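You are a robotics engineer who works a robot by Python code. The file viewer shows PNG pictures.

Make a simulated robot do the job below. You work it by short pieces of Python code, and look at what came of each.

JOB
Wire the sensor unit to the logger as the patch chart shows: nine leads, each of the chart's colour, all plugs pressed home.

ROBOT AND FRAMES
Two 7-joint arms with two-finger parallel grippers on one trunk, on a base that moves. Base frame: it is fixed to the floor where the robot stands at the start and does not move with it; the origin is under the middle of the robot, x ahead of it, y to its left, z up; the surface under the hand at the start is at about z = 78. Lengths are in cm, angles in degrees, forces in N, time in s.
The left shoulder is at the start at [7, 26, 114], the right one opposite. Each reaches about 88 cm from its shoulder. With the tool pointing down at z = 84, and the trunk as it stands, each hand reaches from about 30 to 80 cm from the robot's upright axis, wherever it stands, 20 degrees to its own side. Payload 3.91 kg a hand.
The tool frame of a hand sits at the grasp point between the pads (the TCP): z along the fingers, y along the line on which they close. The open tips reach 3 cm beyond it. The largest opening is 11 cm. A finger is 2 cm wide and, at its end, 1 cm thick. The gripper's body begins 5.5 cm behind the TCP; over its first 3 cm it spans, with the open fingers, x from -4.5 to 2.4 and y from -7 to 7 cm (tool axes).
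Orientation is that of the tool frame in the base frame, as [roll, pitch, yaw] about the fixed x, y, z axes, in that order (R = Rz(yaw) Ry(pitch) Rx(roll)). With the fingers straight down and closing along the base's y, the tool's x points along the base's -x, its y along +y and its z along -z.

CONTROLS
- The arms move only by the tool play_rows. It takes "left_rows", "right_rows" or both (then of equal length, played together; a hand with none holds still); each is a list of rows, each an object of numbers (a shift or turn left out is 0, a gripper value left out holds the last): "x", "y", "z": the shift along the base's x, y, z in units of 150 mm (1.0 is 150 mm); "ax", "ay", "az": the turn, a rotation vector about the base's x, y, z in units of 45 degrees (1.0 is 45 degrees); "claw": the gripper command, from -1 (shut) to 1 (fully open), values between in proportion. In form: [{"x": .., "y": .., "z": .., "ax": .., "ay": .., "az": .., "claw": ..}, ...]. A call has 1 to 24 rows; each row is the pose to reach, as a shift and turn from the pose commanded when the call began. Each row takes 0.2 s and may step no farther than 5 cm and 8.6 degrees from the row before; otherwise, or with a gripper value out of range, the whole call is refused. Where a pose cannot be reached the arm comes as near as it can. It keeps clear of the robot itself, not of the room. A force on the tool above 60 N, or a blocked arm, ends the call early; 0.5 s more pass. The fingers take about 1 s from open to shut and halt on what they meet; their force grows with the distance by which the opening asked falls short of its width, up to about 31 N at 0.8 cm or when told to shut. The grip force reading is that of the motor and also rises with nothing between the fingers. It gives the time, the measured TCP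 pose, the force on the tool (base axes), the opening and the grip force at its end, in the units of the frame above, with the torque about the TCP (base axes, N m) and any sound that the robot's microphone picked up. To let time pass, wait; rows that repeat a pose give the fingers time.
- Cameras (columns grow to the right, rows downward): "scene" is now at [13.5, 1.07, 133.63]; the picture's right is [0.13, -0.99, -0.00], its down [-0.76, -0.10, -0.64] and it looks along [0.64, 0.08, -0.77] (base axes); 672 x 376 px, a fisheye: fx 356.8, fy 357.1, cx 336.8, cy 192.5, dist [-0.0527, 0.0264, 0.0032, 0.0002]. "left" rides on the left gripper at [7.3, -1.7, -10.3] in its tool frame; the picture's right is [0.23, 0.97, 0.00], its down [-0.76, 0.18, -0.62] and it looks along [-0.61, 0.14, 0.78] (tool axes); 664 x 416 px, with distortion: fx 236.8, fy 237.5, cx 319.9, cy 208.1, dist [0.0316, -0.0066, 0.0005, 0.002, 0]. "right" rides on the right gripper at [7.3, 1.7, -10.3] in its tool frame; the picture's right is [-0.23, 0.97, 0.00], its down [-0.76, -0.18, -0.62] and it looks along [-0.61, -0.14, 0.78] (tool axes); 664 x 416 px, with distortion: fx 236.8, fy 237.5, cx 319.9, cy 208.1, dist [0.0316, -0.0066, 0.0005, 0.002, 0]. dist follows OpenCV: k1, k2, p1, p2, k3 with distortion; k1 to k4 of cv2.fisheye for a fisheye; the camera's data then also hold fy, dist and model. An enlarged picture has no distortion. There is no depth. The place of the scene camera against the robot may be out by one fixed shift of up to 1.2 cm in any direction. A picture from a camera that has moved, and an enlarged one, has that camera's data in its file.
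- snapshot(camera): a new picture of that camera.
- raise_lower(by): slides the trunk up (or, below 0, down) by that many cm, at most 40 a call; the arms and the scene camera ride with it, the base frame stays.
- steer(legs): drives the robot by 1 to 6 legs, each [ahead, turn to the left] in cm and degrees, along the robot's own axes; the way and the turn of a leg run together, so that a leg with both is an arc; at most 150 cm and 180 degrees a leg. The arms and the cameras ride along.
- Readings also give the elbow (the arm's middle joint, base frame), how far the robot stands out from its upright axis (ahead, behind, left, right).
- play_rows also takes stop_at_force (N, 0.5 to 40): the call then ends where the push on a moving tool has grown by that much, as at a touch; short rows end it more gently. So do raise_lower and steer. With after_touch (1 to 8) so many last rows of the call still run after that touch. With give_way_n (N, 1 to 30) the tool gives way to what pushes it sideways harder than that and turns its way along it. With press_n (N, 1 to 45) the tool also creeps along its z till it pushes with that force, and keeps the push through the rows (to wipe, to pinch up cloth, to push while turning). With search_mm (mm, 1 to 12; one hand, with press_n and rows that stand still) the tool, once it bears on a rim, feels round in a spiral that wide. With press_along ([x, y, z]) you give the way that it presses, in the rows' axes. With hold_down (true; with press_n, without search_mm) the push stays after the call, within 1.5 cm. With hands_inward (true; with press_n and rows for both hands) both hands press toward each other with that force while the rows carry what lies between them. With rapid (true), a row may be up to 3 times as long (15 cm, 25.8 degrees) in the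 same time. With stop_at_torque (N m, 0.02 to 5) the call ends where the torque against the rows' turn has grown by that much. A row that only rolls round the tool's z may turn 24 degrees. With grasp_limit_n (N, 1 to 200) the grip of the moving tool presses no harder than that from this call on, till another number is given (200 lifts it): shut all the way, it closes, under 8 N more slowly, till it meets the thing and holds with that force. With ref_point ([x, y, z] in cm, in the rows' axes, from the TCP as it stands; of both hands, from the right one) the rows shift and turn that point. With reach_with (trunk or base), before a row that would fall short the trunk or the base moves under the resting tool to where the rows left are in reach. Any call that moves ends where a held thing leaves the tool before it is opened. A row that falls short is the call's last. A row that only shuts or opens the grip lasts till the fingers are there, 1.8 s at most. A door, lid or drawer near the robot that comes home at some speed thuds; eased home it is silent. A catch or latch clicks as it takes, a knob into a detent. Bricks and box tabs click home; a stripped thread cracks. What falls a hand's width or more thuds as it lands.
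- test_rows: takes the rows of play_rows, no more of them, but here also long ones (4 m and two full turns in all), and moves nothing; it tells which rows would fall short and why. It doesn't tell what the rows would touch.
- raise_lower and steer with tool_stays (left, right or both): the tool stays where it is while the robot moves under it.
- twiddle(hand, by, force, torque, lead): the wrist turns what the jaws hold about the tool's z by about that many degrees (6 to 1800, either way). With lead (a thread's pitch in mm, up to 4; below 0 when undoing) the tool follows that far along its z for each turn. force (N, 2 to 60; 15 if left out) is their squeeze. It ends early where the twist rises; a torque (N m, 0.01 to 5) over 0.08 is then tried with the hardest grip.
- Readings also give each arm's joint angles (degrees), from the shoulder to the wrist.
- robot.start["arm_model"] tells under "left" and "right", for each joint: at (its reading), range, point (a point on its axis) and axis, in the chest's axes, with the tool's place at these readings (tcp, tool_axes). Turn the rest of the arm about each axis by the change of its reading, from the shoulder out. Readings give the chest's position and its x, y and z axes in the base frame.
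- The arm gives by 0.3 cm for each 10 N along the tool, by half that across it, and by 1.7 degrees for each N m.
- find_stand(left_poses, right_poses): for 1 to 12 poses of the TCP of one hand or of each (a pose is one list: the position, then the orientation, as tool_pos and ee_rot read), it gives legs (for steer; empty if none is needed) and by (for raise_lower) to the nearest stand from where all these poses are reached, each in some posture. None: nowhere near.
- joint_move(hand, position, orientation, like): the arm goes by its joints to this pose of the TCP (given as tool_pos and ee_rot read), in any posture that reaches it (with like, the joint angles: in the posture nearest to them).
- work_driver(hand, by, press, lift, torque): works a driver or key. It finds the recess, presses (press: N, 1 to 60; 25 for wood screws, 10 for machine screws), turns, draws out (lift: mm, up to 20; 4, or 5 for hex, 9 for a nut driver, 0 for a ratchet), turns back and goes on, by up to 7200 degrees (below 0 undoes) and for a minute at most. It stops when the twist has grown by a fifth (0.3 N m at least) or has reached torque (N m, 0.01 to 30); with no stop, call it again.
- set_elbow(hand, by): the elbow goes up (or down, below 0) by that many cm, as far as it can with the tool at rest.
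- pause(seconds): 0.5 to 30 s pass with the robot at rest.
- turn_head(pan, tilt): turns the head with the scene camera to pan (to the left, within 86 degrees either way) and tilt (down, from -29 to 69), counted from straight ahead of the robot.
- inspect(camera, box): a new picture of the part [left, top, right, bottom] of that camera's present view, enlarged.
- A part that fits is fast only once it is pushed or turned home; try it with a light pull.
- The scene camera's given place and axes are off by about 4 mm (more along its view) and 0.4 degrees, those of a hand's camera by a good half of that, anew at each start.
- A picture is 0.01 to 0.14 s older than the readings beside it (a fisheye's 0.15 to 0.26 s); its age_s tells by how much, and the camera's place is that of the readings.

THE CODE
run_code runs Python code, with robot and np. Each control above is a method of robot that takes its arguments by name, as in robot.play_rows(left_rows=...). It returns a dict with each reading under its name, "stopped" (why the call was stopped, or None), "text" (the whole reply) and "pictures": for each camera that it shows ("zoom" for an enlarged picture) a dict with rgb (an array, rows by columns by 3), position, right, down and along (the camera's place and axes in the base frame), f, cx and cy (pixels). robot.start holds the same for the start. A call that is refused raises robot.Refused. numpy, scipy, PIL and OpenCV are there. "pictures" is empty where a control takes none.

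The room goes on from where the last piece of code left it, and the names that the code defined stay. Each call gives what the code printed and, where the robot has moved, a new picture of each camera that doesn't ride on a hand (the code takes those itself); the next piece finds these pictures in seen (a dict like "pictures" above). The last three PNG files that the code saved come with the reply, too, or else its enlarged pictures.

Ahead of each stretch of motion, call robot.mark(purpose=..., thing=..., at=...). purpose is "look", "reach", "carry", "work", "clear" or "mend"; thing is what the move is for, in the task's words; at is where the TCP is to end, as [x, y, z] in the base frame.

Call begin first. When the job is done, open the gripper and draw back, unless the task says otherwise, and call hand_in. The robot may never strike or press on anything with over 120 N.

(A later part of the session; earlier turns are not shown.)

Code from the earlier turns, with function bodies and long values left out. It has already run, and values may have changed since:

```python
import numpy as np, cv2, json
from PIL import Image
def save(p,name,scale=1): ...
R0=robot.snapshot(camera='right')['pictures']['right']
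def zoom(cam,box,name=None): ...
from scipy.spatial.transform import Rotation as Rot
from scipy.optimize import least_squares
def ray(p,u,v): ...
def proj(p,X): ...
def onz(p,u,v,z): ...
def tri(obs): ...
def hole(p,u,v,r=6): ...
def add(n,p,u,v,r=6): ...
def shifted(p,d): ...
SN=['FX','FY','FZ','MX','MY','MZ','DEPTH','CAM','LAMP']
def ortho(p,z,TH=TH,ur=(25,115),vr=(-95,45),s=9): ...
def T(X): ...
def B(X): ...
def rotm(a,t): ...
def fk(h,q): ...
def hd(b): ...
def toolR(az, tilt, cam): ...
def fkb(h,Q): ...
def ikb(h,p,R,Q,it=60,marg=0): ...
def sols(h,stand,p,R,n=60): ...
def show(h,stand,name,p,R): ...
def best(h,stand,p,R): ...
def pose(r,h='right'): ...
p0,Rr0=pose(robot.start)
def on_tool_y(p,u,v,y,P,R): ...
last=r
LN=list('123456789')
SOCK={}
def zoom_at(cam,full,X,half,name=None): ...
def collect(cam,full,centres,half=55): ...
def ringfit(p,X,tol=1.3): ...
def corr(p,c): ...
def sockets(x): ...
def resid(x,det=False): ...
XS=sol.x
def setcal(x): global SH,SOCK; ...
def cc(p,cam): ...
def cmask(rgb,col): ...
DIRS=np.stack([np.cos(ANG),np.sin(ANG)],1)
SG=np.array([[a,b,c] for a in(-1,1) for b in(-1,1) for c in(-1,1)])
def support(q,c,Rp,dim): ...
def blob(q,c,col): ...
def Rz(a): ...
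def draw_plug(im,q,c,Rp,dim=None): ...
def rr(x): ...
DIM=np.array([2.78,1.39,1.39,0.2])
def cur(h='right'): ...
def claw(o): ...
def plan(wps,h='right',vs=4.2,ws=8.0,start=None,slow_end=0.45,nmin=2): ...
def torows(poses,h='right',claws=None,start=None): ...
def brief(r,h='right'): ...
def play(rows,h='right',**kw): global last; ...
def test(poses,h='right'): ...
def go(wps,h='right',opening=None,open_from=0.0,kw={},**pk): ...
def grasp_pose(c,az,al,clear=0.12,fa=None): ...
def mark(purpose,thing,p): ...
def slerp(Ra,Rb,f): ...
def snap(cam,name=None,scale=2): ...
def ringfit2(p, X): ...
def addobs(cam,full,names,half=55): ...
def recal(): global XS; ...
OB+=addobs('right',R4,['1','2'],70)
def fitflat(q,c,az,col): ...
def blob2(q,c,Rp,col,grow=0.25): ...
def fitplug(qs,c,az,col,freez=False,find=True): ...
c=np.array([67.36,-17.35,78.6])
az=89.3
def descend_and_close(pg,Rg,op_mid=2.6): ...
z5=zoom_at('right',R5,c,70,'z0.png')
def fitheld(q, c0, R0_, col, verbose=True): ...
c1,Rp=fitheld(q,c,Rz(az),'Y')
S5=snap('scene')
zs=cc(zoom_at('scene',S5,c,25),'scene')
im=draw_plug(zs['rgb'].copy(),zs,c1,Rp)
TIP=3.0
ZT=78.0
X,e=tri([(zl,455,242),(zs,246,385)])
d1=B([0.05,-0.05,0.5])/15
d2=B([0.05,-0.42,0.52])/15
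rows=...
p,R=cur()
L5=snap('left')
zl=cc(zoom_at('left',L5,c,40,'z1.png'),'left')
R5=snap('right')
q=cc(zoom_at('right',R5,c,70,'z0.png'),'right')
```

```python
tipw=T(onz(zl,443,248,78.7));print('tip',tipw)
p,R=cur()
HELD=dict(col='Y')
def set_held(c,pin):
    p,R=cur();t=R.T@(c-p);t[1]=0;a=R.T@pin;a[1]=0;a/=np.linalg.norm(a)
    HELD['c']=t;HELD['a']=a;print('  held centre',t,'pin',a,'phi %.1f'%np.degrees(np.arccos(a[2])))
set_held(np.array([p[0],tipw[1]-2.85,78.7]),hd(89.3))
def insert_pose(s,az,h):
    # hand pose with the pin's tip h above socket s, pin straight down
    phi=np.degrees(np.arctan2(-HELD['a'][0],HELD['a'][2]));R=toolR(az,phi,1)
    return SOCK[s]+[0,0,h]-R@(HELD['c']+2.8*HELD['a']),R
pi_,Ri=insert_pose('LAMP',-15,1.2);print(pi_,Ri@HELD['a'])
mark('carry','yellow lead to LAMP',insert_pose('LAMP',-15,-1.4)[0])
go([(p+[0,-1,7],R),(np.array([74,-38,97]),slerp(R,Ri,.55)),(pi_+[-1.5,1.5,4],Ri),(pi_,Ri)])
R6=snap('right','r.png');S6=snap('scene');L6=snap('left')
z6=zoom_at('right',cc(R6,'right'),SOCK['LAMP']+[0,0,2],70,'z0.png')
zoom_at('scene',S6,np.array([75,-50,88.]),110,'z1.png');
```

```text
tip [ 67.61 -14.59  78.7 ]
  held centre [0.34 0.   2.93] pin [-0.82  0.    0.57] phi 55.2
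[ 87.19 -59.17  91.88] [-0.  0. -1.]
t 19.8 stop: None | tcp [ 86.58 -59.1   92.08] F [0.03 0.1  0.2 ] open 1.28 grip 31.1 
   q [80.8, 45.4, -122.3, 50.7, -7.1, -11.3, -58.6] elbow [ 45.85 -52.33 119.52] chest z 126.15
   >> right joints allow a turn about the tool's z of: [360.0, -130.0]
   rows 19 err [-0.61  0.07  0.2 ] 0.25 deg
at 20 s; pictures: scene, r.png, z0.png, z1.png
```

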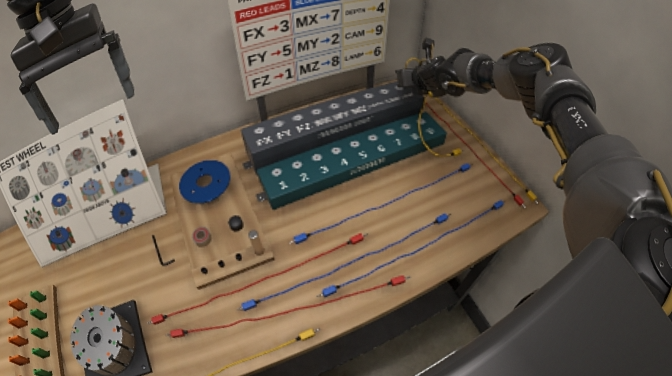

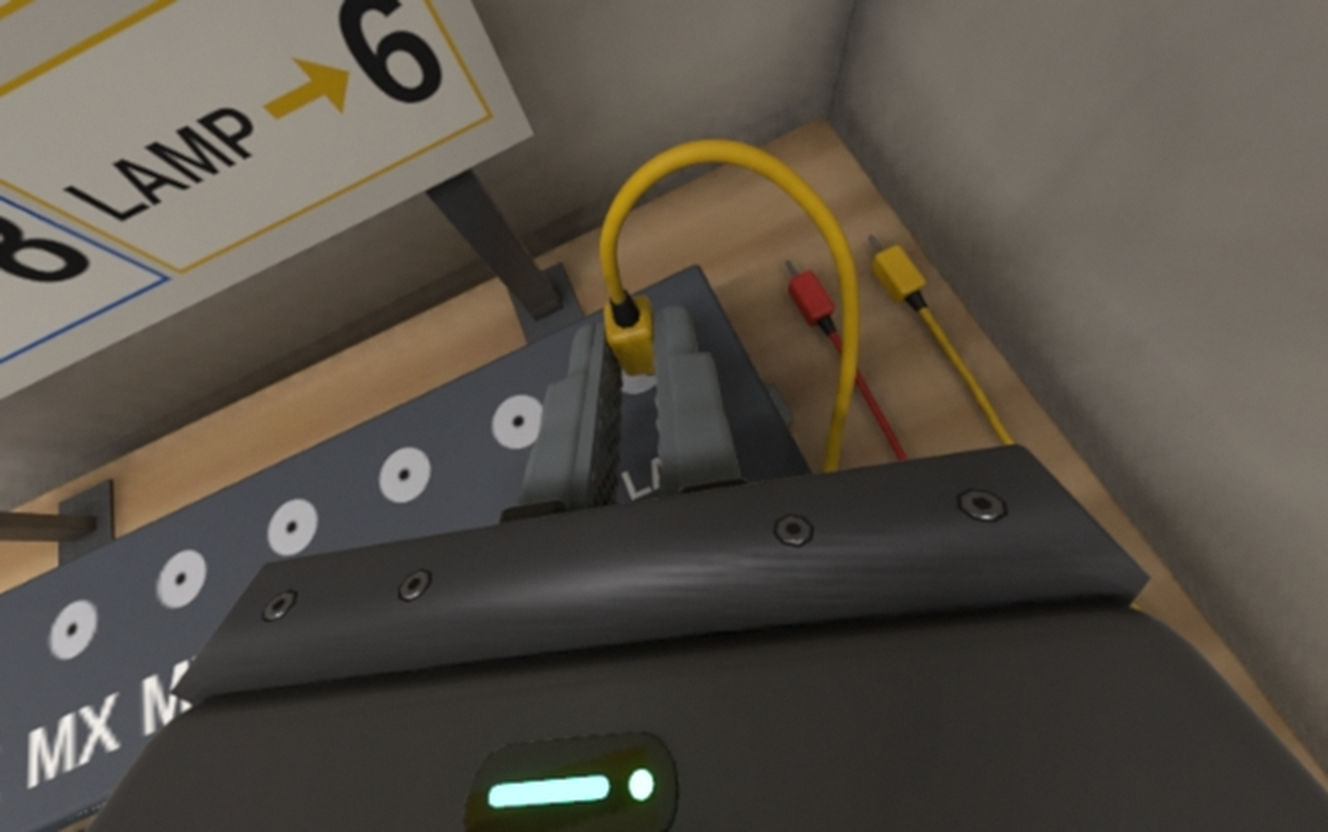

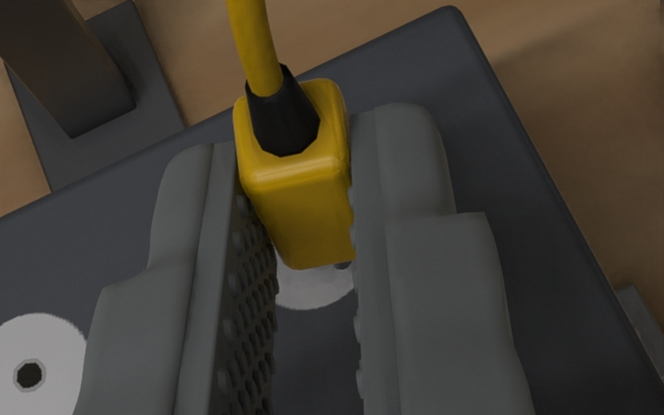

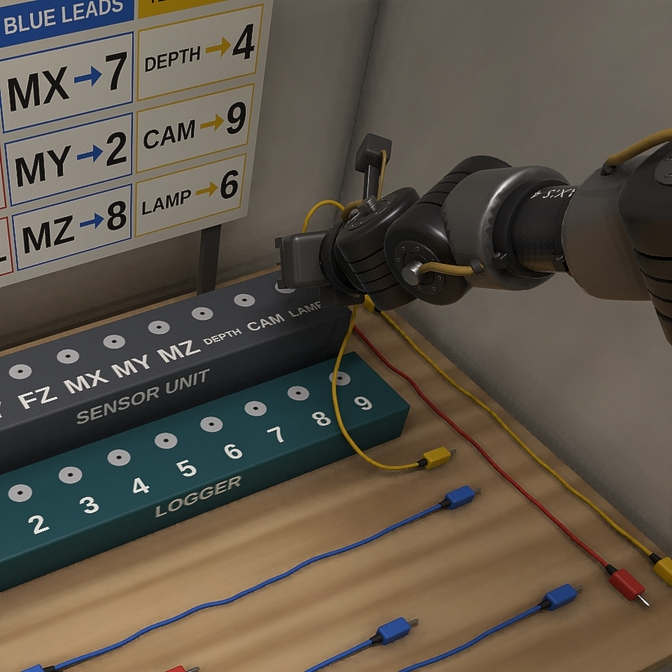

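```python
new=addobs('right',R6,['CAM','DEPTH','MZ','MY','MX'],60);OB+=new;recal()
def heldpose():
    p,R=cur();a=R@HELD['a'];y=R[:,1];return p+R@HELD['c'],np.stack([a,y,np.cross(a,y)],1)
q=cc(z6,'right');c1,Rp=heldpose()
im=draw_plug(q['rgb'].copy(),q,c1,Rp)
def draw_ring(im,q,X,r=1.1):
    th=np.linspace(0,2*np.pi,48);uv=proj(q,B(X+r*np.stack([np.cos(th),np.sin(th),0*th],1)));cv2.polylines(im,[np.int32(uv*8)],True,(0,255,255),1,cv2.LINE_AA,3)
for s_ in ('LAMP','CAM'): draw_ring(im,q,SOCK[s_]);draw_ring(im,q,SOCK[s_],0.2)
Image.fromarray(im).resize((1328,830),Image.LANCZOS).save('z0.png')
for o in new: print(o[3],T(onz(cc(o[2],'right'),*o[4],SOCK[o[3]][2]))-SOCK[o[3]])
print(proj(cc(L6,'left'),B(SOCK['LAMP'])))
fitheld(q,c1,Rp,'Y');
```

```text
[ 78.65 -17.9   82.46  90.2  -18.05  86.49  -0.68   5.22] 
L [ 0.12  0.27 -0.2  -0.12  0.13  0.38] R [ 0.18 -0.24 -0.08  0.01 -0.47  0.48] 
S [ 0.27 -0.29 -0.06  0.04  0.38  0.51] [ 0.4   0.17 -0.69]
[[-50.84 110.51]]
  in hand: centre [ 0.3  -0.15  3.16] pin dir [-0.83 -0.    0.56] shift [-0.04 -0.15  0.24 -0.67] resid 0.006
at 20 s; pictures: z0.png
```

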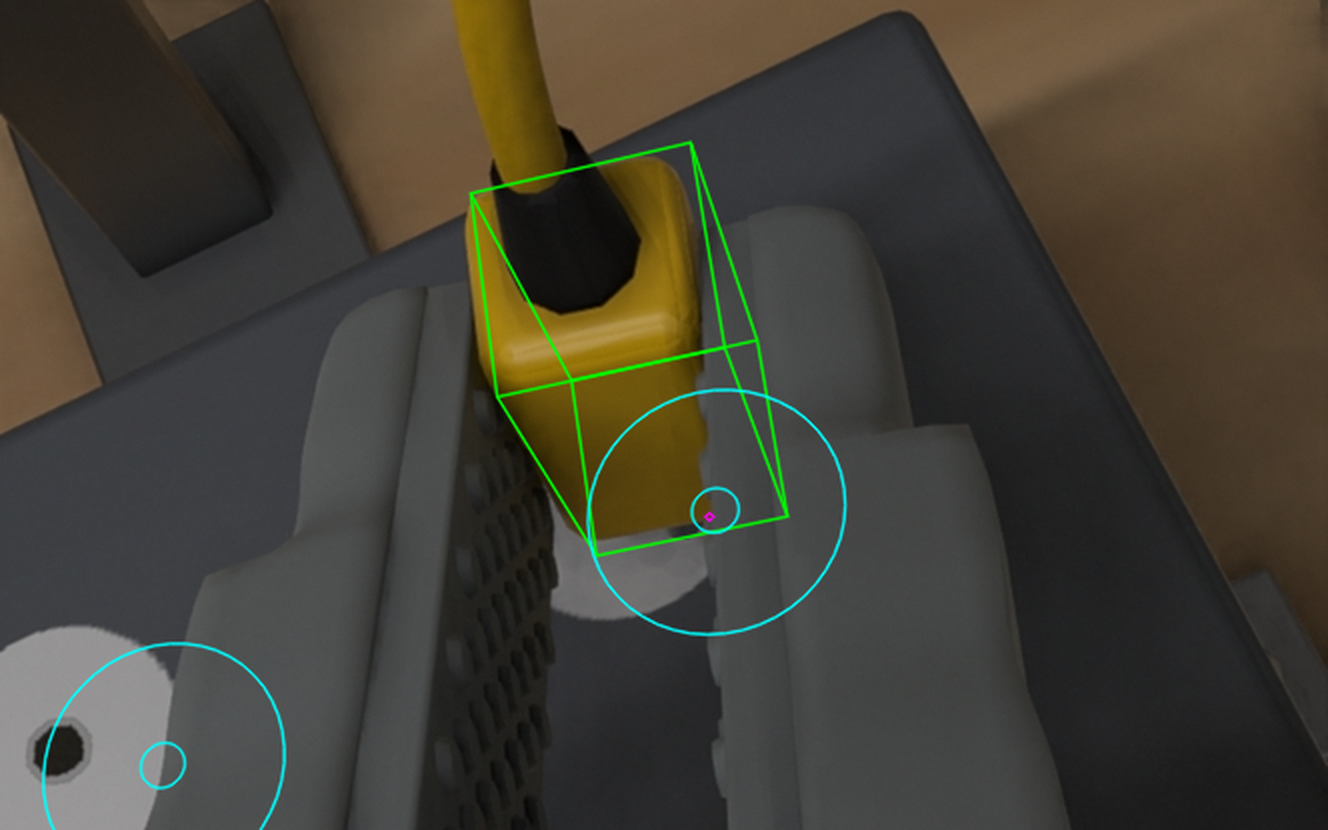

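```python
print(last['robot x, y, heading'],last['chest position'],last['chest axes'])
def ringfit2(p,X,search=1.6):
    uv=proj(p,B(X))[0];H,W=p['rgb'].shape[:2]
    th=np.linspace(0,2*np.pi,24,endpoint=False);circ=np.stack([np.cos(th),np.sin(th),0*th],1)
    ring=proj(p,B(X+0.7*circ))-uv;hl=proj(p,B(X+0.1*circ[::4]))-uv
    g=cv2.GaussianBlur(p['rgb'].astype(np.float32).min(2),(0,0),1.0);rad=np.linalg.norm(ring,axis=1).max()
    if not(0<uv[0]<W and 0<uv[1]<H): return None
    R=int(rad*search/0.7);dx,dy=np.meshgrid(np.arange(-R,R+1),np.arange(-R,R+1))
    def smp(off): return np.array([cv2.remap(g,(uv[0]+dx+o[0]).astype(np.float32),(uv[1]+dy+o[1]).astype(np.float32),cv2.INTER_LINEAR) for o in off])
    a=np.percentile(smp(ring),10,axis=0);b=smp(hl).mean(0);sc=a-b
    i=np.unravel_index(np.argmax(sc),sc.shape)
    if sc[i]<0.45*a[i] or a[i]<50: return None
    u,v=uv[0]+dx[i],uv[1]+dy[i]
    mask=np.zeros((H,W),np.uint8);cv2.fillPoly(mask,[np.int32(ring*0.6+[u,v])],1)
    w=np.clip(0.6*a[i]-g,0,None)*mask;yy,xx=np.mgrid[:H,:W]
    return np.array([(w*xx).sum()/w.sum(),(w*yy).sum()/w.sum()])
new=addobs('right',R6,['CAM','DEPTH','MZ','MY','MX'],60)
for o in new: print(o[3],'raw',T(onz(o[2],*o[4],SOCK[o[3]][2]))-SOCK[o[3]])
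print('scene');n2=addobs('scene',S6,['FX','MX','DEPTH','1','5','7'],55)
print('left');n3=addobs('left',L6,['FX','MX','1','5'],55)
P_,R_=pose(last);print('cam in tool',R_.T@(R6['position']-P_),R_.T@R6['along'],R_.T@R6['right'],'start',Rr0.T@R0['right'])
q_=np.array(last['right_joint angles']);pf,Rf,_,_=fk('right',q_);Ca=np.array(last['chest axes']).T
print('fk',T(Ca@pf+last['chest position']),cur()[0])
```

```text
[10.42, 1.5, 15.7] [10.48, 1.44, 126.15] [[0.9625, 0.2711, 0.0], [-0.2711, 0.9625, 0.0001], [0.0, -0.0001, 1.0]]
  socket CAM seen off by [0.54 0.83]
  socket DEPTH seen off by [0.53 0.95]
  socket MZ seen off by [0.52 1.11]
  socket MY seen off by [0.51 1.29]
  socket MX seen off by [0.5  1.51]
CAM raw [0.26 0.9  0.  ]
DEPTH raw [0.19 0.93 0.  ]
MZ raw [0.12 0.97 0.  ]
MY raw [0.06 0.99 0.  ]
MX raw [-0.01  1.02  0.  ]
scene
  socket FX seen off by [-0.14  0.18]
  socket MX seen off by [-0.09  0.19]
  socket DEPTH seen off by [-0.06  0.2 ]
  socket 1 seen off by [-0.13  0.16]
  socket 5 seen off by [-0.09  0.17]
  socket 7 seen off by [-0.04  0.18]
left
  socket MX seen off by [ 0.05 -0.06]
  socket 1 seen off by [ 0.02 -0.03]
  socket 5 seen off by [ 0.02 -0.07]
cam in tool [  7.3    1.51 -10.24] [-0.61 -0.14  0.78] [-0.23  0.97 -0.  ] start [-0.23  0.97 -0.  ]
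fk [ 86.68 -58.96  92.23] [ 86.58 -59.1   92.08]
at 20 s; pictures: 119_zoom.png, 120_zoom.png, 121_zoom.png
```

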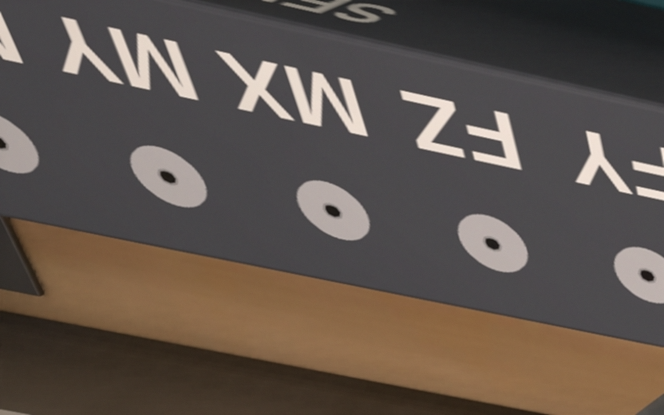

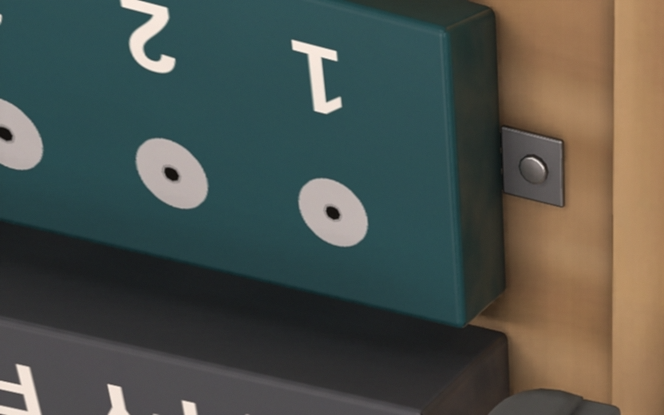

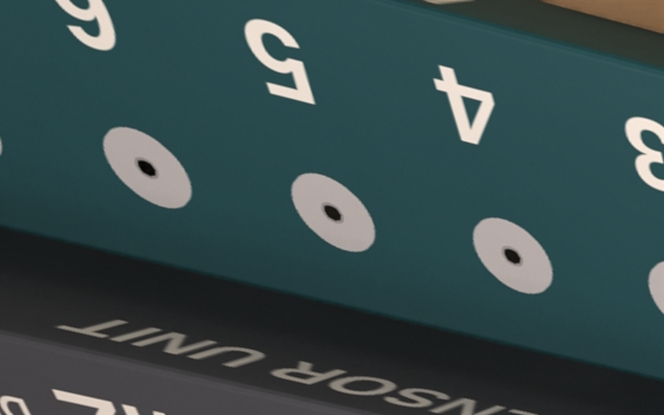

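```python
OB+=new+n2+n3
def shotkey(p): return tuple(np.round(p['position'],2))
def bundle(sp=0.12,sr=0.15,verbose=True):
    global XS
    keys=sorted({(o[0],shotkey(o[2])) for o in OB});ki={k:i for i,k in enumerate(keys)}
    # per observation: measured direction in the camera's axes, camera pose
    D=[];Pc=[];Mc=[];K=[];Cm=[];Sx=[];St=[]
    for cam,st,p,s_,uv in OB:
        M=np.stack([p['right'],p['down'],p['along']],1);o,d=ray(p,*uv);D.append(np.linalg.solve(M,d));Pc.append(o);Mc.append(M);K.append(ki[(cam,shotkey(p))]);Cm.append(['left','right','scene'].index(cam));Sx.append((LN+SN).index(s_));St.append(st)
    D,Pc,Mc,K,Cm,Sx,St=map(np.array,(D,Pc,Mc,K,Cm,Sx,St))
    def f(x,det=False):
        S=sockets(x);S=B(np.array([S[n] for n in LN+SN]))[Sx];C=x[8:26].reshape(3,6)[Cm];N=x[32:].reshape(-1,6)
        b=x[29:32];S=np.where(St[:,None]==0,S@Rz(b[2]).T+[b[0],b[1],0],S)
        C=C+N[K];pos=Pc+np.einsum('nij,nj->ni',Mc,C[:,:3])+(Cm==2)[:,None]*np.where(St[:,None]==0,x[26:29],B(x[26:29]))
        d=np.einsum('nij,nj->ni',Mc,Rot.from_rotvec(np.radians(C[:,3:])).apply(D));d/=np.linalg.norm(d,axis=1)[:,None]
        e=S-pos;L=np.linalg.norm(e,axis=1)[:,None];r=(e/L-d)
        if det: return r*L
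        return np.r_[(r/(0.0005+0.01/L)).ravel(),x[8:11]/.25,x[11:14]/.25,x[14:17]/.25,x[17:20]/.25,x[20:23]/.4,x[23:26]/.4,x[26:29]/.7,b/.5,(N/([sp]*3+[sr]*3)).ravel()]
    s=least_squares(f,np.r_[XS[:32],np.zeros(6*len(keys))]);XS=s.x[:32];setcal(XS)
    if verbose:
        print(XS[:8],'cost %.0f'%s.cost,'\nL',XS[8:14],'R',XS[14:20],'\nS',XS[20:26],XS[26:29],XS[29:32])
        r=f(s.x,True)
        for k in keys: print('  ',k[0],T(k[1]),s.x[32:].reshape(-1,6)[ki[k]],'rms %.3f'%np.sqrt((r[K==ki[k]]**2).sum(1).mean()))
bundle()
q=cc(z6,'right');c1,Rp=heldpose();fitheld(q,c1,Rp,'Y')
for o in new: print(o[3],T(onz(cc(o[2],'right'),*o[4],SOCK[o[3]][2]))-SOCK[o[3]])
```

```text
[ 78.58 -17.62  82.66  90.07 -17.65  86.66  -0.14   5.19] cost 7 
L [ 0.17  0.07 -0.02 -0.03  0.28 -0.06] R [ 0.13 -0.11  0.08 -0.02  0.04  0.09] 
S [ 0.03 -0.07  0.24 -0.09  0.09  0.07] [ 0.61 -0.37 -0.32] [-0.06 -0.05  0.03]
   left [ 48.49  -4.81 123.53] [ 0.    0.04 -0.02 -0.05 -0.03  0.03] rms 0.006
   left [ 58.42   7.06 135.7 ] [ 0.01 -0.01  0.02  0.01  0.07  0.  ] rms 0.006
   left [ 58.47   7.09 135.59] [ 0.02 -0.01 -0.    0.03  0.07 -0.05] rms 0.006
   right [ 34.08 -46.7  119.74] [-0.03 -0.03 -0.   -0.03 -0.04 -0.05] rms 0.033
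   right [ 55.94 -37.05 131.75] [ 0.03 -0.02  0.03  0.03  0.07  0.03] rms 0.006
   right [ 65.39 -30.72  88.94] [-0.01  0.04  0.02 -0.   -0.   -0.01] rms 0.002
   right [ 82.15 -59.45 103.94] [ 0.05 -0.01 -0.02 -0.   -0.01  0.06] rms 0.003
   scene [ 13.31  -2.52 133.63] [-0.   -0.   -0.01  0.01  0.02  0.02] rms 0.006
   scene [ 13.58  -5.82 135.88] [-0.03  0.02  0.03 -0.02 -0.07 -0.06] rms 0.014
   scene [ 22.89  -5.08 145.37] [ 0.03 -0.02  0.01  0.03  0.06  0.06] rms 0.009
   scene [ 22.91  -5.08 145.28] [ 0.01  0.   -0.01 -0.03  0.01 -0.02] rms 0.011
  in hand: centre [ 0.05 -0.14  3.27] pin dir [-0.83 -0.    0.56] shift [-0.29 -0.14  0.34 -0.82] resid 0.008
CAM [0.   0.04 0.  ]
DEPTH [-0.01  0.03  0.  ]
MZ [-0.01  0.03  0.  ]
MY [-0.02  0.01  0.  ]
MX [-0.03 -0.01  0.  ]
at 20 s; pictures: none, as the robot has not moved
```

```python
pi_,Ri=insert_pose('LAMP',-15,0.4)
go([(pi_,Ri)],nmin=3)
def check(s_,name='z0.png',others=()):
    F=snap('right');z=zoom_at('right',cc(F,'right'),SOCK[s_]+[0,0,2],55);q=cc(z,'right');c1,Rp=heldpose()
    im=draw_plug(q['rgb'].copy(),q,c1,Rp);draw_ring(im,q,SOCK[s_]);draw_ring(im,q,SOCK[s_],0.2)
    Image.fromarray(im).resize((1328,830),Image.LANCZOS).save(name)
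    print('  tip - socket',c1+2.8*Rp[:,0]-SOCK[s_]);return F
F=check('LAMP');new=addobs('right',F,['CAM','DEPTH'],60);save(F,'r.png',1)
```

```text
t 21.1 stop: None | tcp [ 87.78 -58.63  91.2 ] F [-0.61 -0.35  0.2 ] open 1.28 grip 30.8 
   q [78.5, 42.4, -121.7, 45.2, -6.3, -9.3, -58.1] elbow [ 46.75 -50.79 118.53] chest z 126.15
   >> right joints allow a turn about the tool's z of: [360.0, -130.0]
   rows 3 err [ 0.32 -0.1  -0.05] 0.30 deg
  tip - socket [ 0.34 -0.1   0.36]
  socket CAM seen off by [ 0.06 -0.09]
  socket DEPTH seen off by [ 0.06 -0.07]
at 21 s; pictures: scene, z0.png, r.png
```

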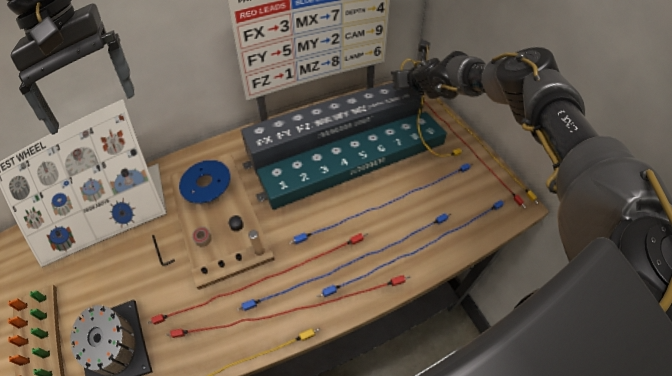

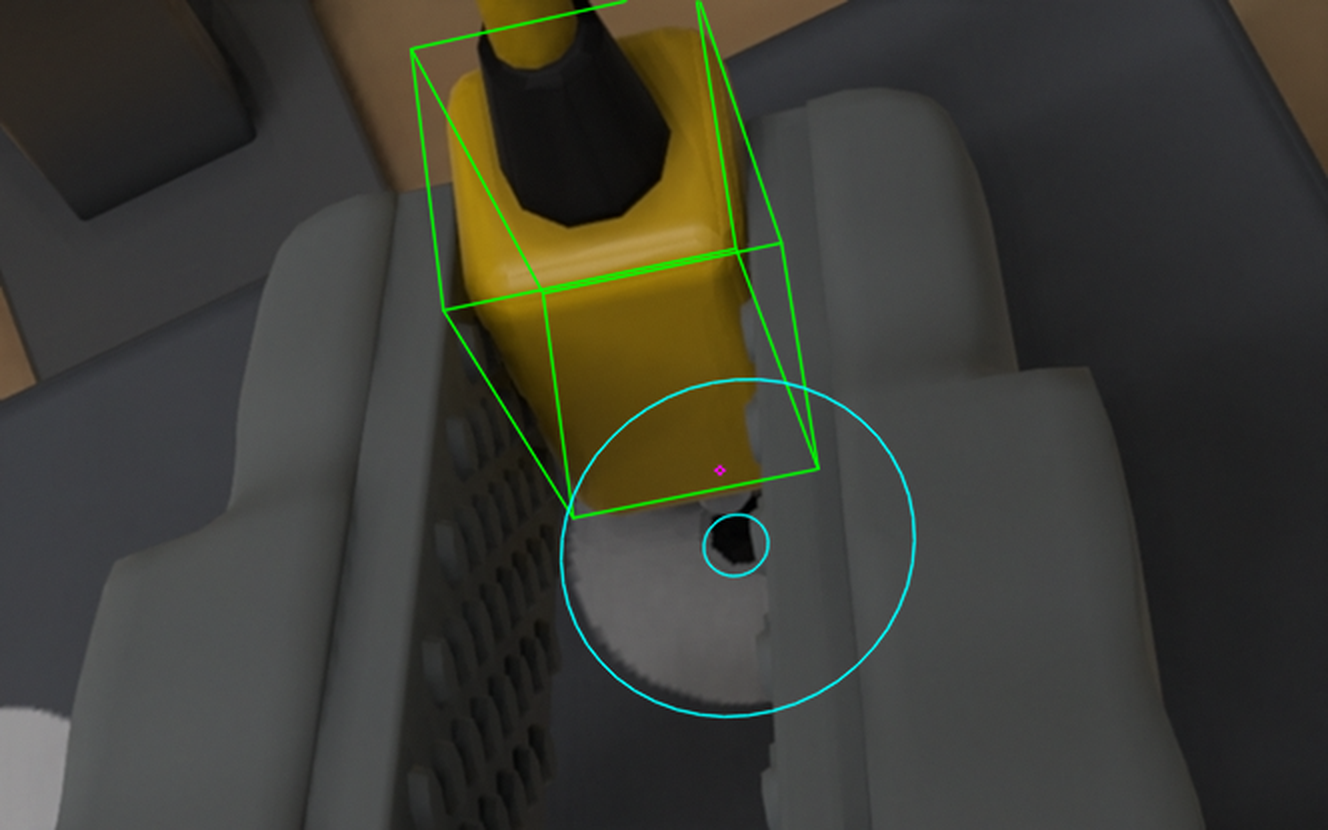

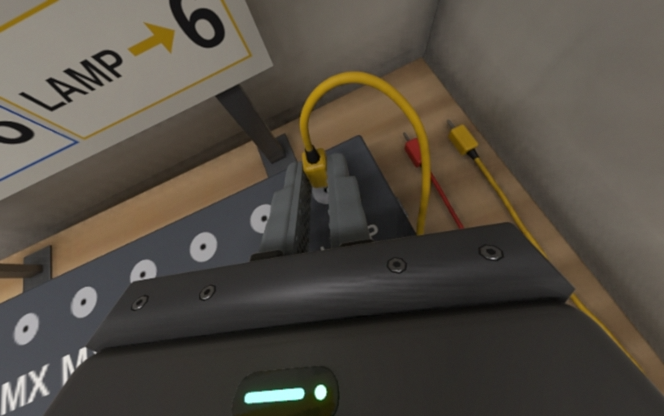

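```python
def rel(ds,claws=None):
    rows=[]
    for i,d in enumerate(ds):
        b=B(np.array(d,float))/15;row=dict(x=float(b[0]),y=float(b[1]),z=float(b[2]))
        if claws is not None and claws[i] is not None: row['claw']=claws[i]
        rows.append(row)
    return rows
def tipoff(s_):
    c1,Rp=heldpose();return c1+2.8*Rp[:,0]-SOCK[s_]
mark('work','press yellow plug into LAMP',insert_pose('LAMP',-15,-1.4)[0])
play(rel([(-0.24,0.03,-z) for z in (0,0.15,0.35,0.6,0.85,1.1,1.35,1.6,1.85,2.1,2.3)]),stop_at_force=12)
print(tipoff('LAMP'),'torque',T(last['right_ft_torque']))
F=check('LAMP')
```

```text
t 23.7 stop: stopped in row 11 (right hand): the force on the tool changed by as much as was asked; the commanded pose now lies on the row's line, as far along as the tool got | tcp [ 87.69 -58.66  89.67] F [-2.1   0.68 -0.8 ] open 1.28 grip 31.0 
   q [76.0, 41.4, -121.0, 42.4, -4.7, -8.1, -57.9] elbow [ 46.96 -50.07 117.18] chest z 126.02
   >> right joints allow a turn about the tool's z of: [360.0, -130.0]
   >> heard: snap
   >> stopped in row 11 (right hand): the force on the tool changed by as much as was asked; the commanded pose now lies on the row's line, as far along as the tool got
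[ 0.26 -0.1  -1.16] torque [ 0.01  0.11 -0.02]
  tip - socket [ 0.26 -0.1  -1.16]
at 24 s; pictures: scene, z0.png
```

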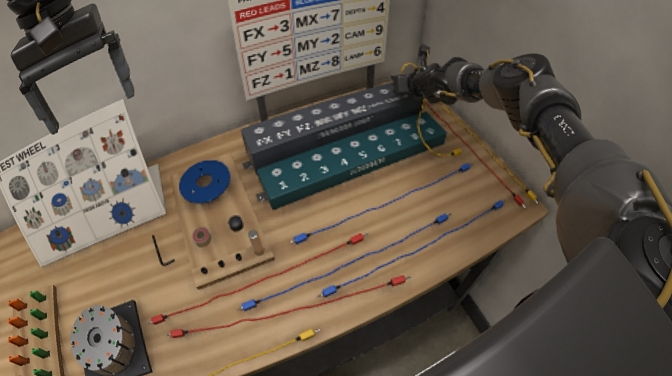

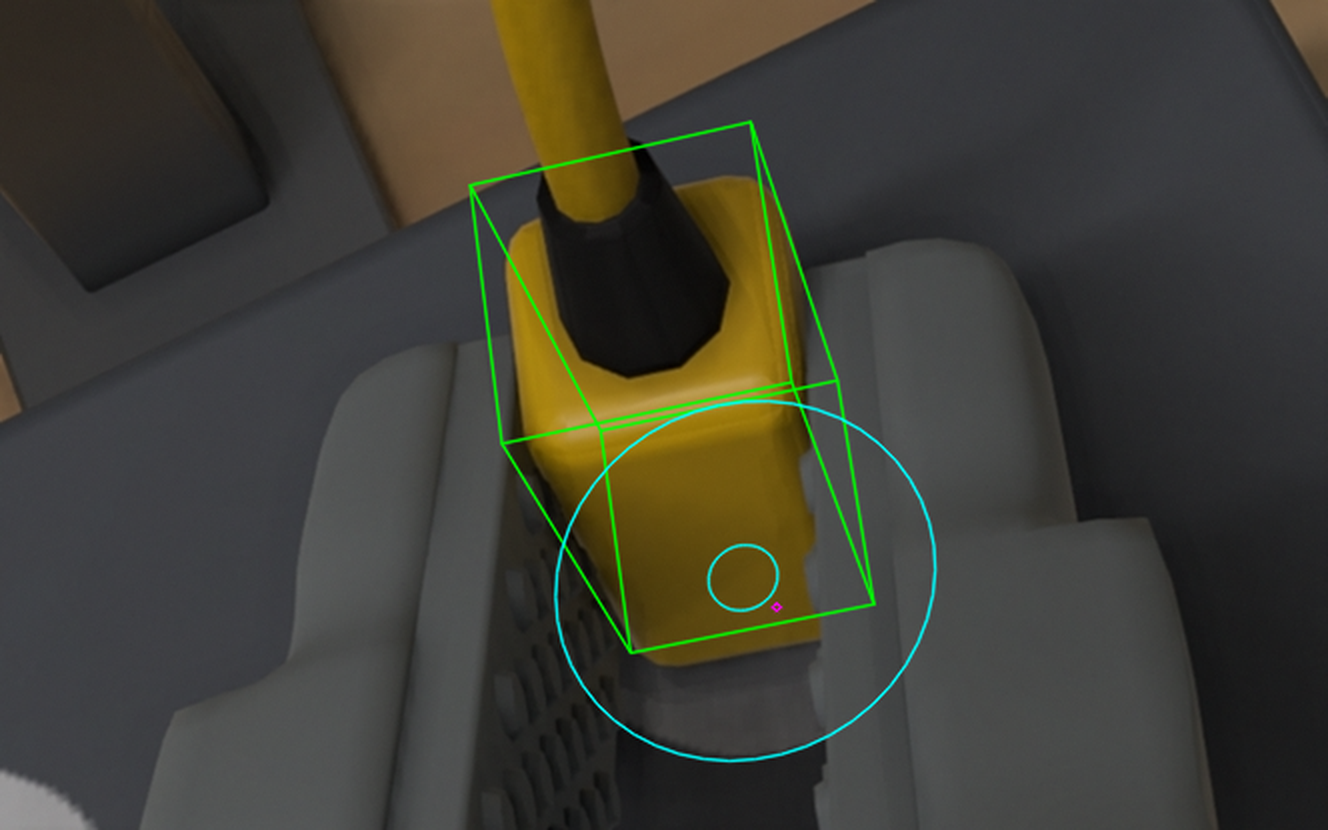

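```python
play(rel([(0,0,-0.2),(0,0,-0.4),(0,0,-0.4),(0,0,-0.4)]));print(tipoff('LAMP'))
play(rel([(0,0,0.3),(0,0,0.55),(0,0,0.55),(0,0,0.55)]));print(tipoff('LAMP'))
F=check('LAMP')
```

```text
t 24.7 stop: None | tcp [ 87.69 -58.61  89.66] F [-4.64  0.85  6.5 ] open 1.28 grip 31.0 
   q [75.9, 41.1, -121.1, 42.2, -4.8, -8.7, -58.1] elbow [ 46.74 -50.13 117.17] chest z 126.01
   >> right joints allow a turn about the tool's z of: [360.0, -130.0]
[ 0.26 -0.11 -1.16]
t 25.6 stop: None | tcp [ 87.73 -58.64  89.69] F [-1.89  1.45 -1.1 ] open 1.28 grip 31.4 
   q [76.4, 41.4, -121.1, 42.8, -5.5, -8.4, -58.2] elbow [ 46.59 -50.05 117.33] chest z 126.01
   >> right joints allow a turn about the tool's z of: [360.0, -130.0]
[ 0.27 -0.1  -1.16]
  tip - socket [ 0.27 -0.1  -1.16]
at 26 s; pictures: scene, z0.png
```

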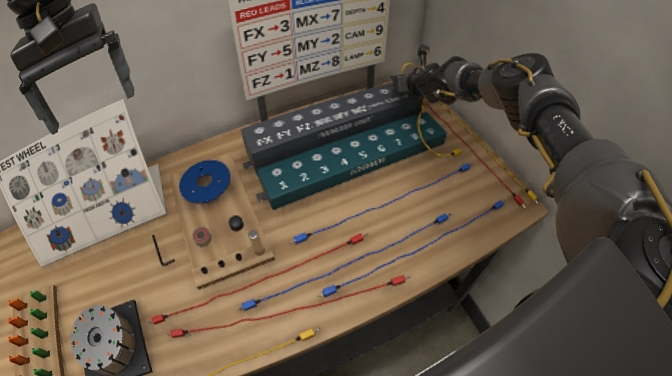

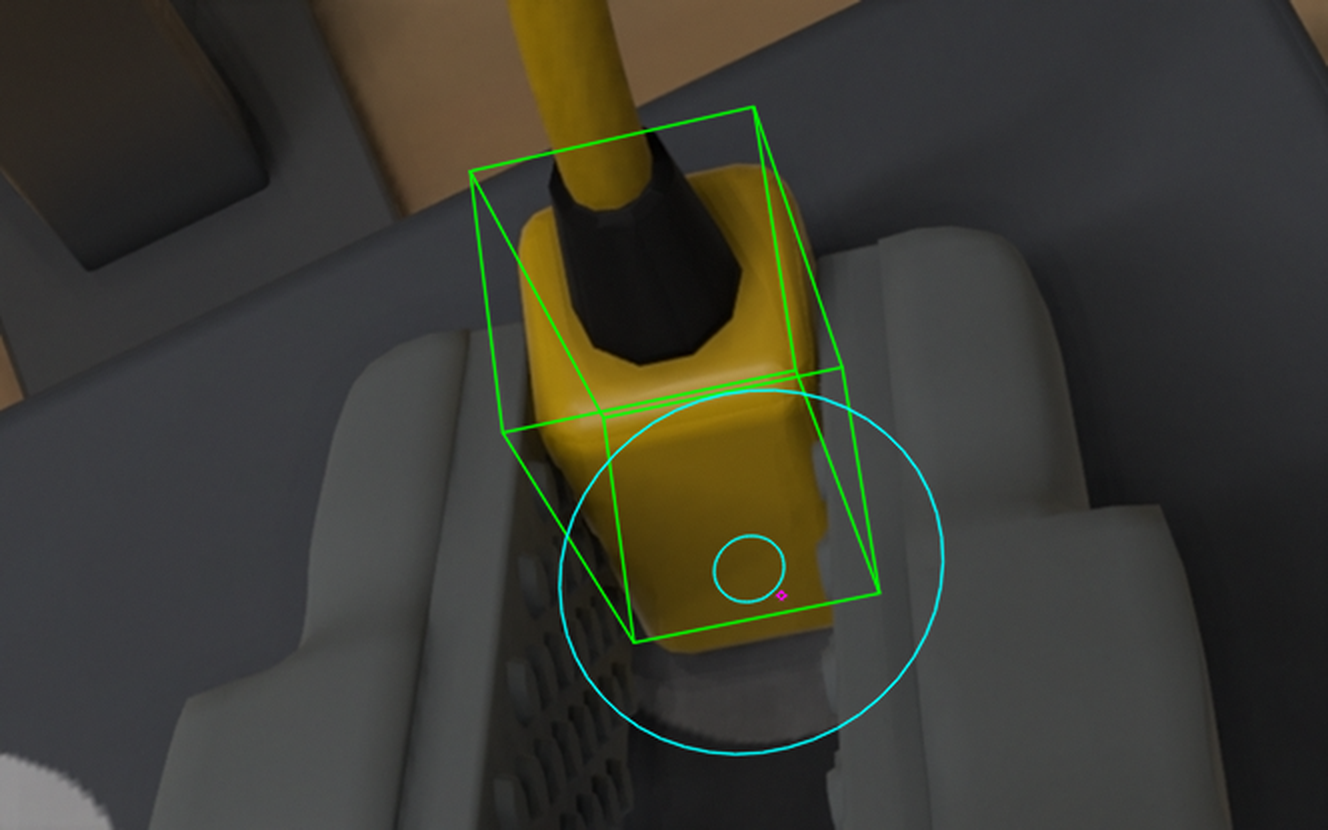

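```python
play(rel([(0,0,0.2)]*3));print(tipoff('LAMP'))
def locate(c,az,col,cam='scene',half=35,name='z1.png',full=None):
    F=snap(cam) if full is None else full
    c=np.array([c[0],c[1],ZT+0.7]);q=cc(zoom_at(cam,cc(F,cam),c,half),cam)
    c,az=fitplug([q],c,az,col)
    if name: Image.fromarray(draw_plug(q['rgb'].copy(),q,c,Rz(az))).save(name)
    return c,az
c,az=locate((67.4,-64.5),-90,'Y')
def grasp_pose(c,az,al,clear=0.15,back=0.45):
    R=toolR(az,al,-1);a=np.radians(al)
    F=np.array([c[0],c[1],ZT+clear+np.sin(a)])+(1.4-back-np.cos(a))*hd(az)
    return F-TIP*R[:,2],R
p,R=cur()
for al in (25,30):
    pg,Rg=grasp_pose(c,az,al)
    w=[(p-4*R[:,2]+[0,0,1],R),(np.array([73,-60,98]),slerp(R,Rg,0.5)),(pg+[0,0,4],Rg),(pg,Rg)]
    print(al,np.degrees(Rot.from_matrix(Rg@R.T).magnitude()),test(w))
    for a6 in (-20,0):
        R6_=toolR(a6,90-al,1);print(a6,np.degrees(Rot.from_matrix(Rg@R6_.T).magnitude()),test(w+[(pg+[0,0,7],Rg),(SOCK['6']+[-3,0,6],R6_),(SOCK['6']+[-3,0,3],R6_)]))
```

```text
t 26.3 stop: None | tcp [ 87.75 -58.63  89.7 ] F [-3.41  1.55 -5.2 ] open 1.28 grip 31.4 
   q [76.6, 41.4, -121.1, 42.9, -5.9, -8.3, -58.2] elbow [ 46.91 -50.38 117.56] chest z 126.01
   >> right joints allow a turn about the tool's z of: [360.0, -130.0]
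[ 0.26 -0.11 -1.17]
  plug [ 67.23 -64.12  78.7  -91.13] resid 0.064
25 123.44036124736266 every row is in reach
-20 131.43137732323183 every row is in reach
0 119.3505552066954 every row is in reach
30 125.7265795938822 every row is in reach
-20 131.43137732323183 every row is in reach
0 119.3505552066954 every row is in reach
at 26 s; pictures: scene, z1.png
```

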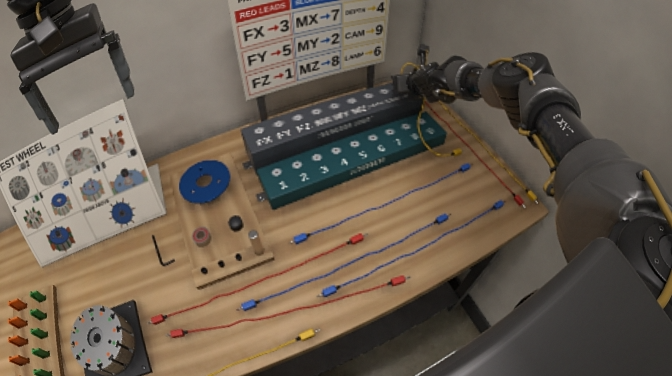

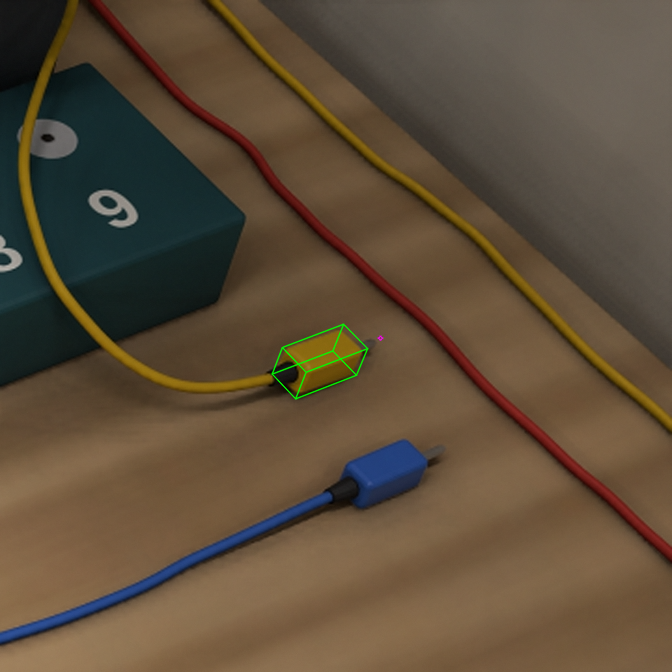

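```python
def support2(q,c,Rp,dim):
    uv=proj(q,B(c+(SG*(dim[:3]/2-dim[3]))@Rp.T));k=(uv@DIRS.T).argmax(0)
    h=support(q,c,Rp,dim);pts=uv[k]+DIRS*(h-(uv@DIRS.T).max(0))[:,None]
    return h,pts
def finger_poly(q,p,R,yy):
    return np.float32(proj(q,B(np.array([p+R@[xx,yy,zz] for xx,zz in ((1.05,-3),(1.05,3.05),(-1.05,3.05),(-1.05,-3))]))))
def fitheld2(q,c0,R0_,col,prior=(0.4,0.15,0.4,6),dim=None,name=None):
    p,R=cur();x=np.zeros(4);dim=DIM if dim is None else dim
    poly=finger_poly(q,p,R,0.55)
    def pl(x): return c0+R@x[:3],rotm(R[:,1],np.radians(x[3]))@R0_
    for grow in (0.5,0.25,0.15):
        b=blob2(q,*pl(x),col,grow);_,pts=support2(q,*pl(x),dim)
        ok=np.array([cv2.pointPolygonTest(poly,(float(a),float(b_)),True)<-0.02*b[2] for a,b_ in pts])
        f=lambda x:np.r_[((support(q,*pl(x),dim)-b[0])/b[2]/0.02)[ok],x/prior]
        s=least_squares(f,x,loss='soft_l1');x=s.x
    c,Rp=pl(x);print('  in hand: centre',R.T@(c-p),'pin',R.T@Rp[:,0],'shift',x,'resid %.3f'%(np.abs(s.fun[:-4]).mean()*0.02),'n',ok.sum())
    if name: Image.fromarray(draw_plug(q['rgb'].copy(),q,c,Rp)).resize((1328,830),Image.LANCZOS).save(name)
    return c,Rp
F=snap('right');z=zoom_at('right',cc(F,'right'),SOCK['LAMP']+[0,0,2],60);q=cc(z,'right')
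new=addobs('right',F,['CAM','DEPTH'],60)
c1,Rp=heldpose();c2,Rp2=fitheld2(q,c1,Rp,'Y',name='z0.png');print('fit centre - true',c2-SOCK['LAMP']-[0,0,1.4],'axis',Rp2[:,0],'model - true',c1-SOCK['LAMP']-[0,0,1.4])
for w in (1.33,1.36):
    c2,Rp2=fitheld2(q,c1,Rp,'Y',dim=np.array([2.78,w,w,0.2]));print(w,c2-SOCK['LAMP']-[0,0,1.4])
for rr_ in (0.25,0.3):
    c2,Rp2=fitheld2(q,c1,Rp,'Y',dim=np.array([2.8,1.4,1.4,rr_]));print(rr_,c2-SOCK['LAMP']-[0,0,1.4])
```

```text
socket CAM seen off by [ 0.02 -0.06]
  socket DEPTH seen off by [ 0.01 -0.04]
  in hand: centre [-0.46 -0.18  4.21] pin [-0.89 -0.    0.45] shift [-0.8  -0.18  1.28 -7.83] resid 0.046 n 34
fit centre - true [ 0.89 -0.08 -1.16] axis [-0.14  0.03 -0.99] model - true [ 0.28 -0.1   0.23]
  in hand: centre [-0.23 -0.12  3.76] pin [-0.89 -0.    0.46] shift [-0.57 -0.12  0.83 -7.4 ] resid 0.044 n 35
1.33 [ 0.65 -0.08 -0.71]
  in hand: centre [-0.25 -0.11  3.8 ] pin [-0.88 -0.    0.47] shift [-0.6  -0.11  0.87 -6.54] resid 0.047 n 33
1.36 [ 0.67 -0.09 -0.76]
  in hand: centre [-0.27 -0.12  3.84] pin [-0.88 -0.    0.47] shift [-0.61 -0.12  0.91 -7.02] resid 0.047 n 33
0.25 [ 0.69 -0.09 -0.79]
  in hand: centre [-0.16 -0.1   3.65] pin [-0.89 -0.    0.45] shift [-0.5  -0.1   0.72 -8.1 ] resid 0.047 n 33
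0.3 [ 0.6  -0.09 -0.59]
at 26 s; pictures: z0.png
```

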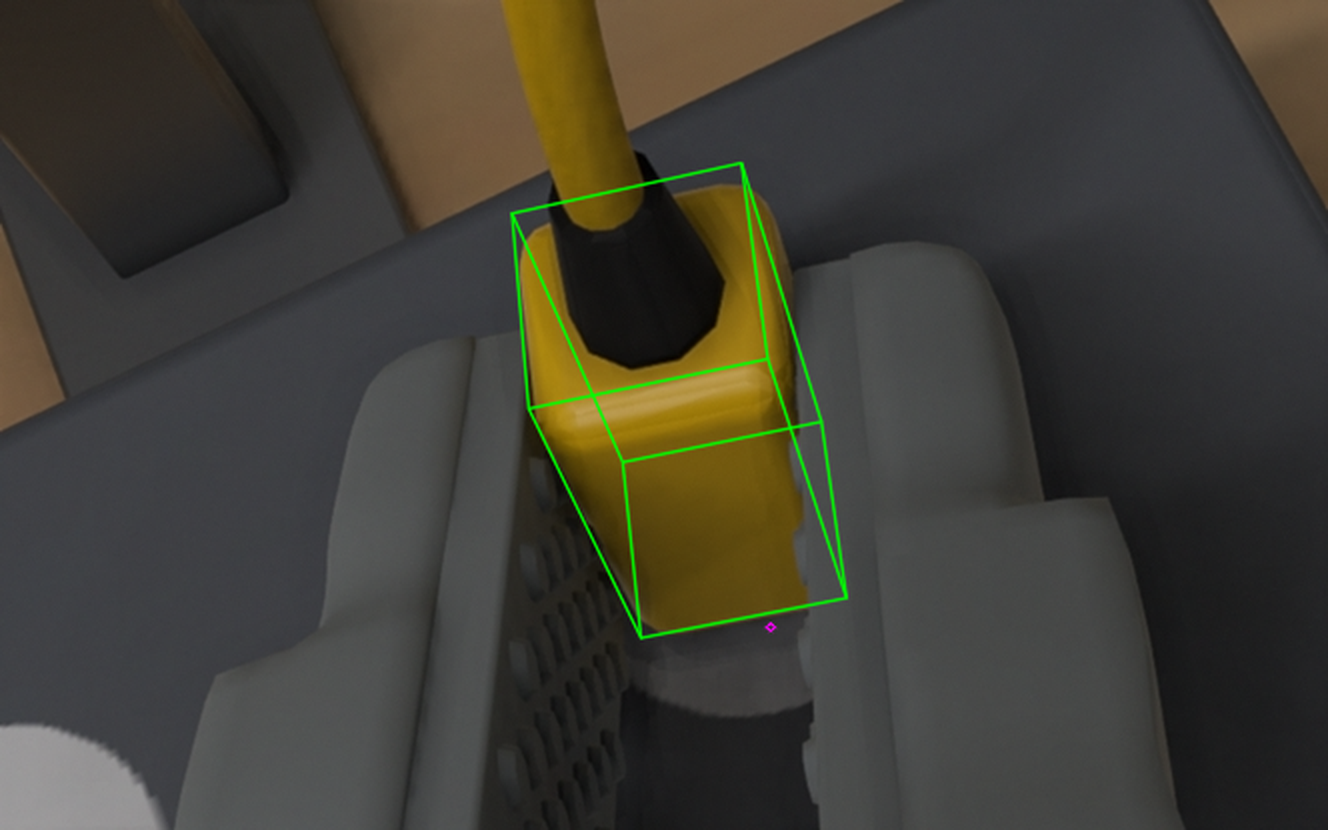

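```python
def finger_poly(q,p,R,yy):
    return cv2.convexHull(np.float32(proj(q,B(np.array([p+R@[xx,y_,zz] for y_ in (yy,2.0) for xx,zz in ((1.05,-3),(1.05,3.05),(-1.05,3.05),(-1.05,-3))])))))
for dim in ([2.78,1.39,1.39,.2],[2.8,1.4,1.4,.25],[2.8,1.4,1.4,.2],[2.76,1.36,1.36,.2]):
    c2,Rp2=fitheld2(q,c1,Rp,'Y',dim=np.array(dim),name='z0.png' if dim[0]==2.78 else None);print(dim,'centre - true',c2-SOCK['LAMP']-[0,0,1.4],'axis',Rp2[:,0])
```

```text
in hand: centre [0.15 0.05 2.98] pin [-0.83 -0.    0.56] shift [-0.2   0.05  0.06 -0.47] resid 0.007 n 27
[2.78, 1.39, 1.39, 0.2] centre - true [ 0.2  -0.13  0.04] axis [-0.02  0.   -1.  ]
  in hand: centre [0.25 0.07 2.81] pin [-0.83 -0.    0.56] shift [-0.1   0.07 -0.11 -0.64] resid 0.007 n 26
[2.8, 1.4, 1.4, 0.25] centre - true [ 0.12 -0.13  0.22] axis [-0.02  0.   -1.  ]
  in hand: centre [0.1  0.04 3.07] pin [-0.82 -0.    0.57] shift [-0.24  0.04  0.14 -0.36] resid 0.007 n 27
[2.8, 1.4, 1.4, 0.2] centre - true [ 0.25 -0.13 -0.05] axis [-0.01  0.   -1.  ]
  in hand: centre [0.28 0.08 2.74] pin [-0.83 -0.    0.56] shift [-0.06  0.08 -0.19 -0.42] resid 0.006 n 27
[2.76, 1.36, 1.36, 0.2] centre - true [ 0.07 -0.13  0.29] axis [-0.01  0.   -1.  ]
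at 26 s; pictures: z0.png
```

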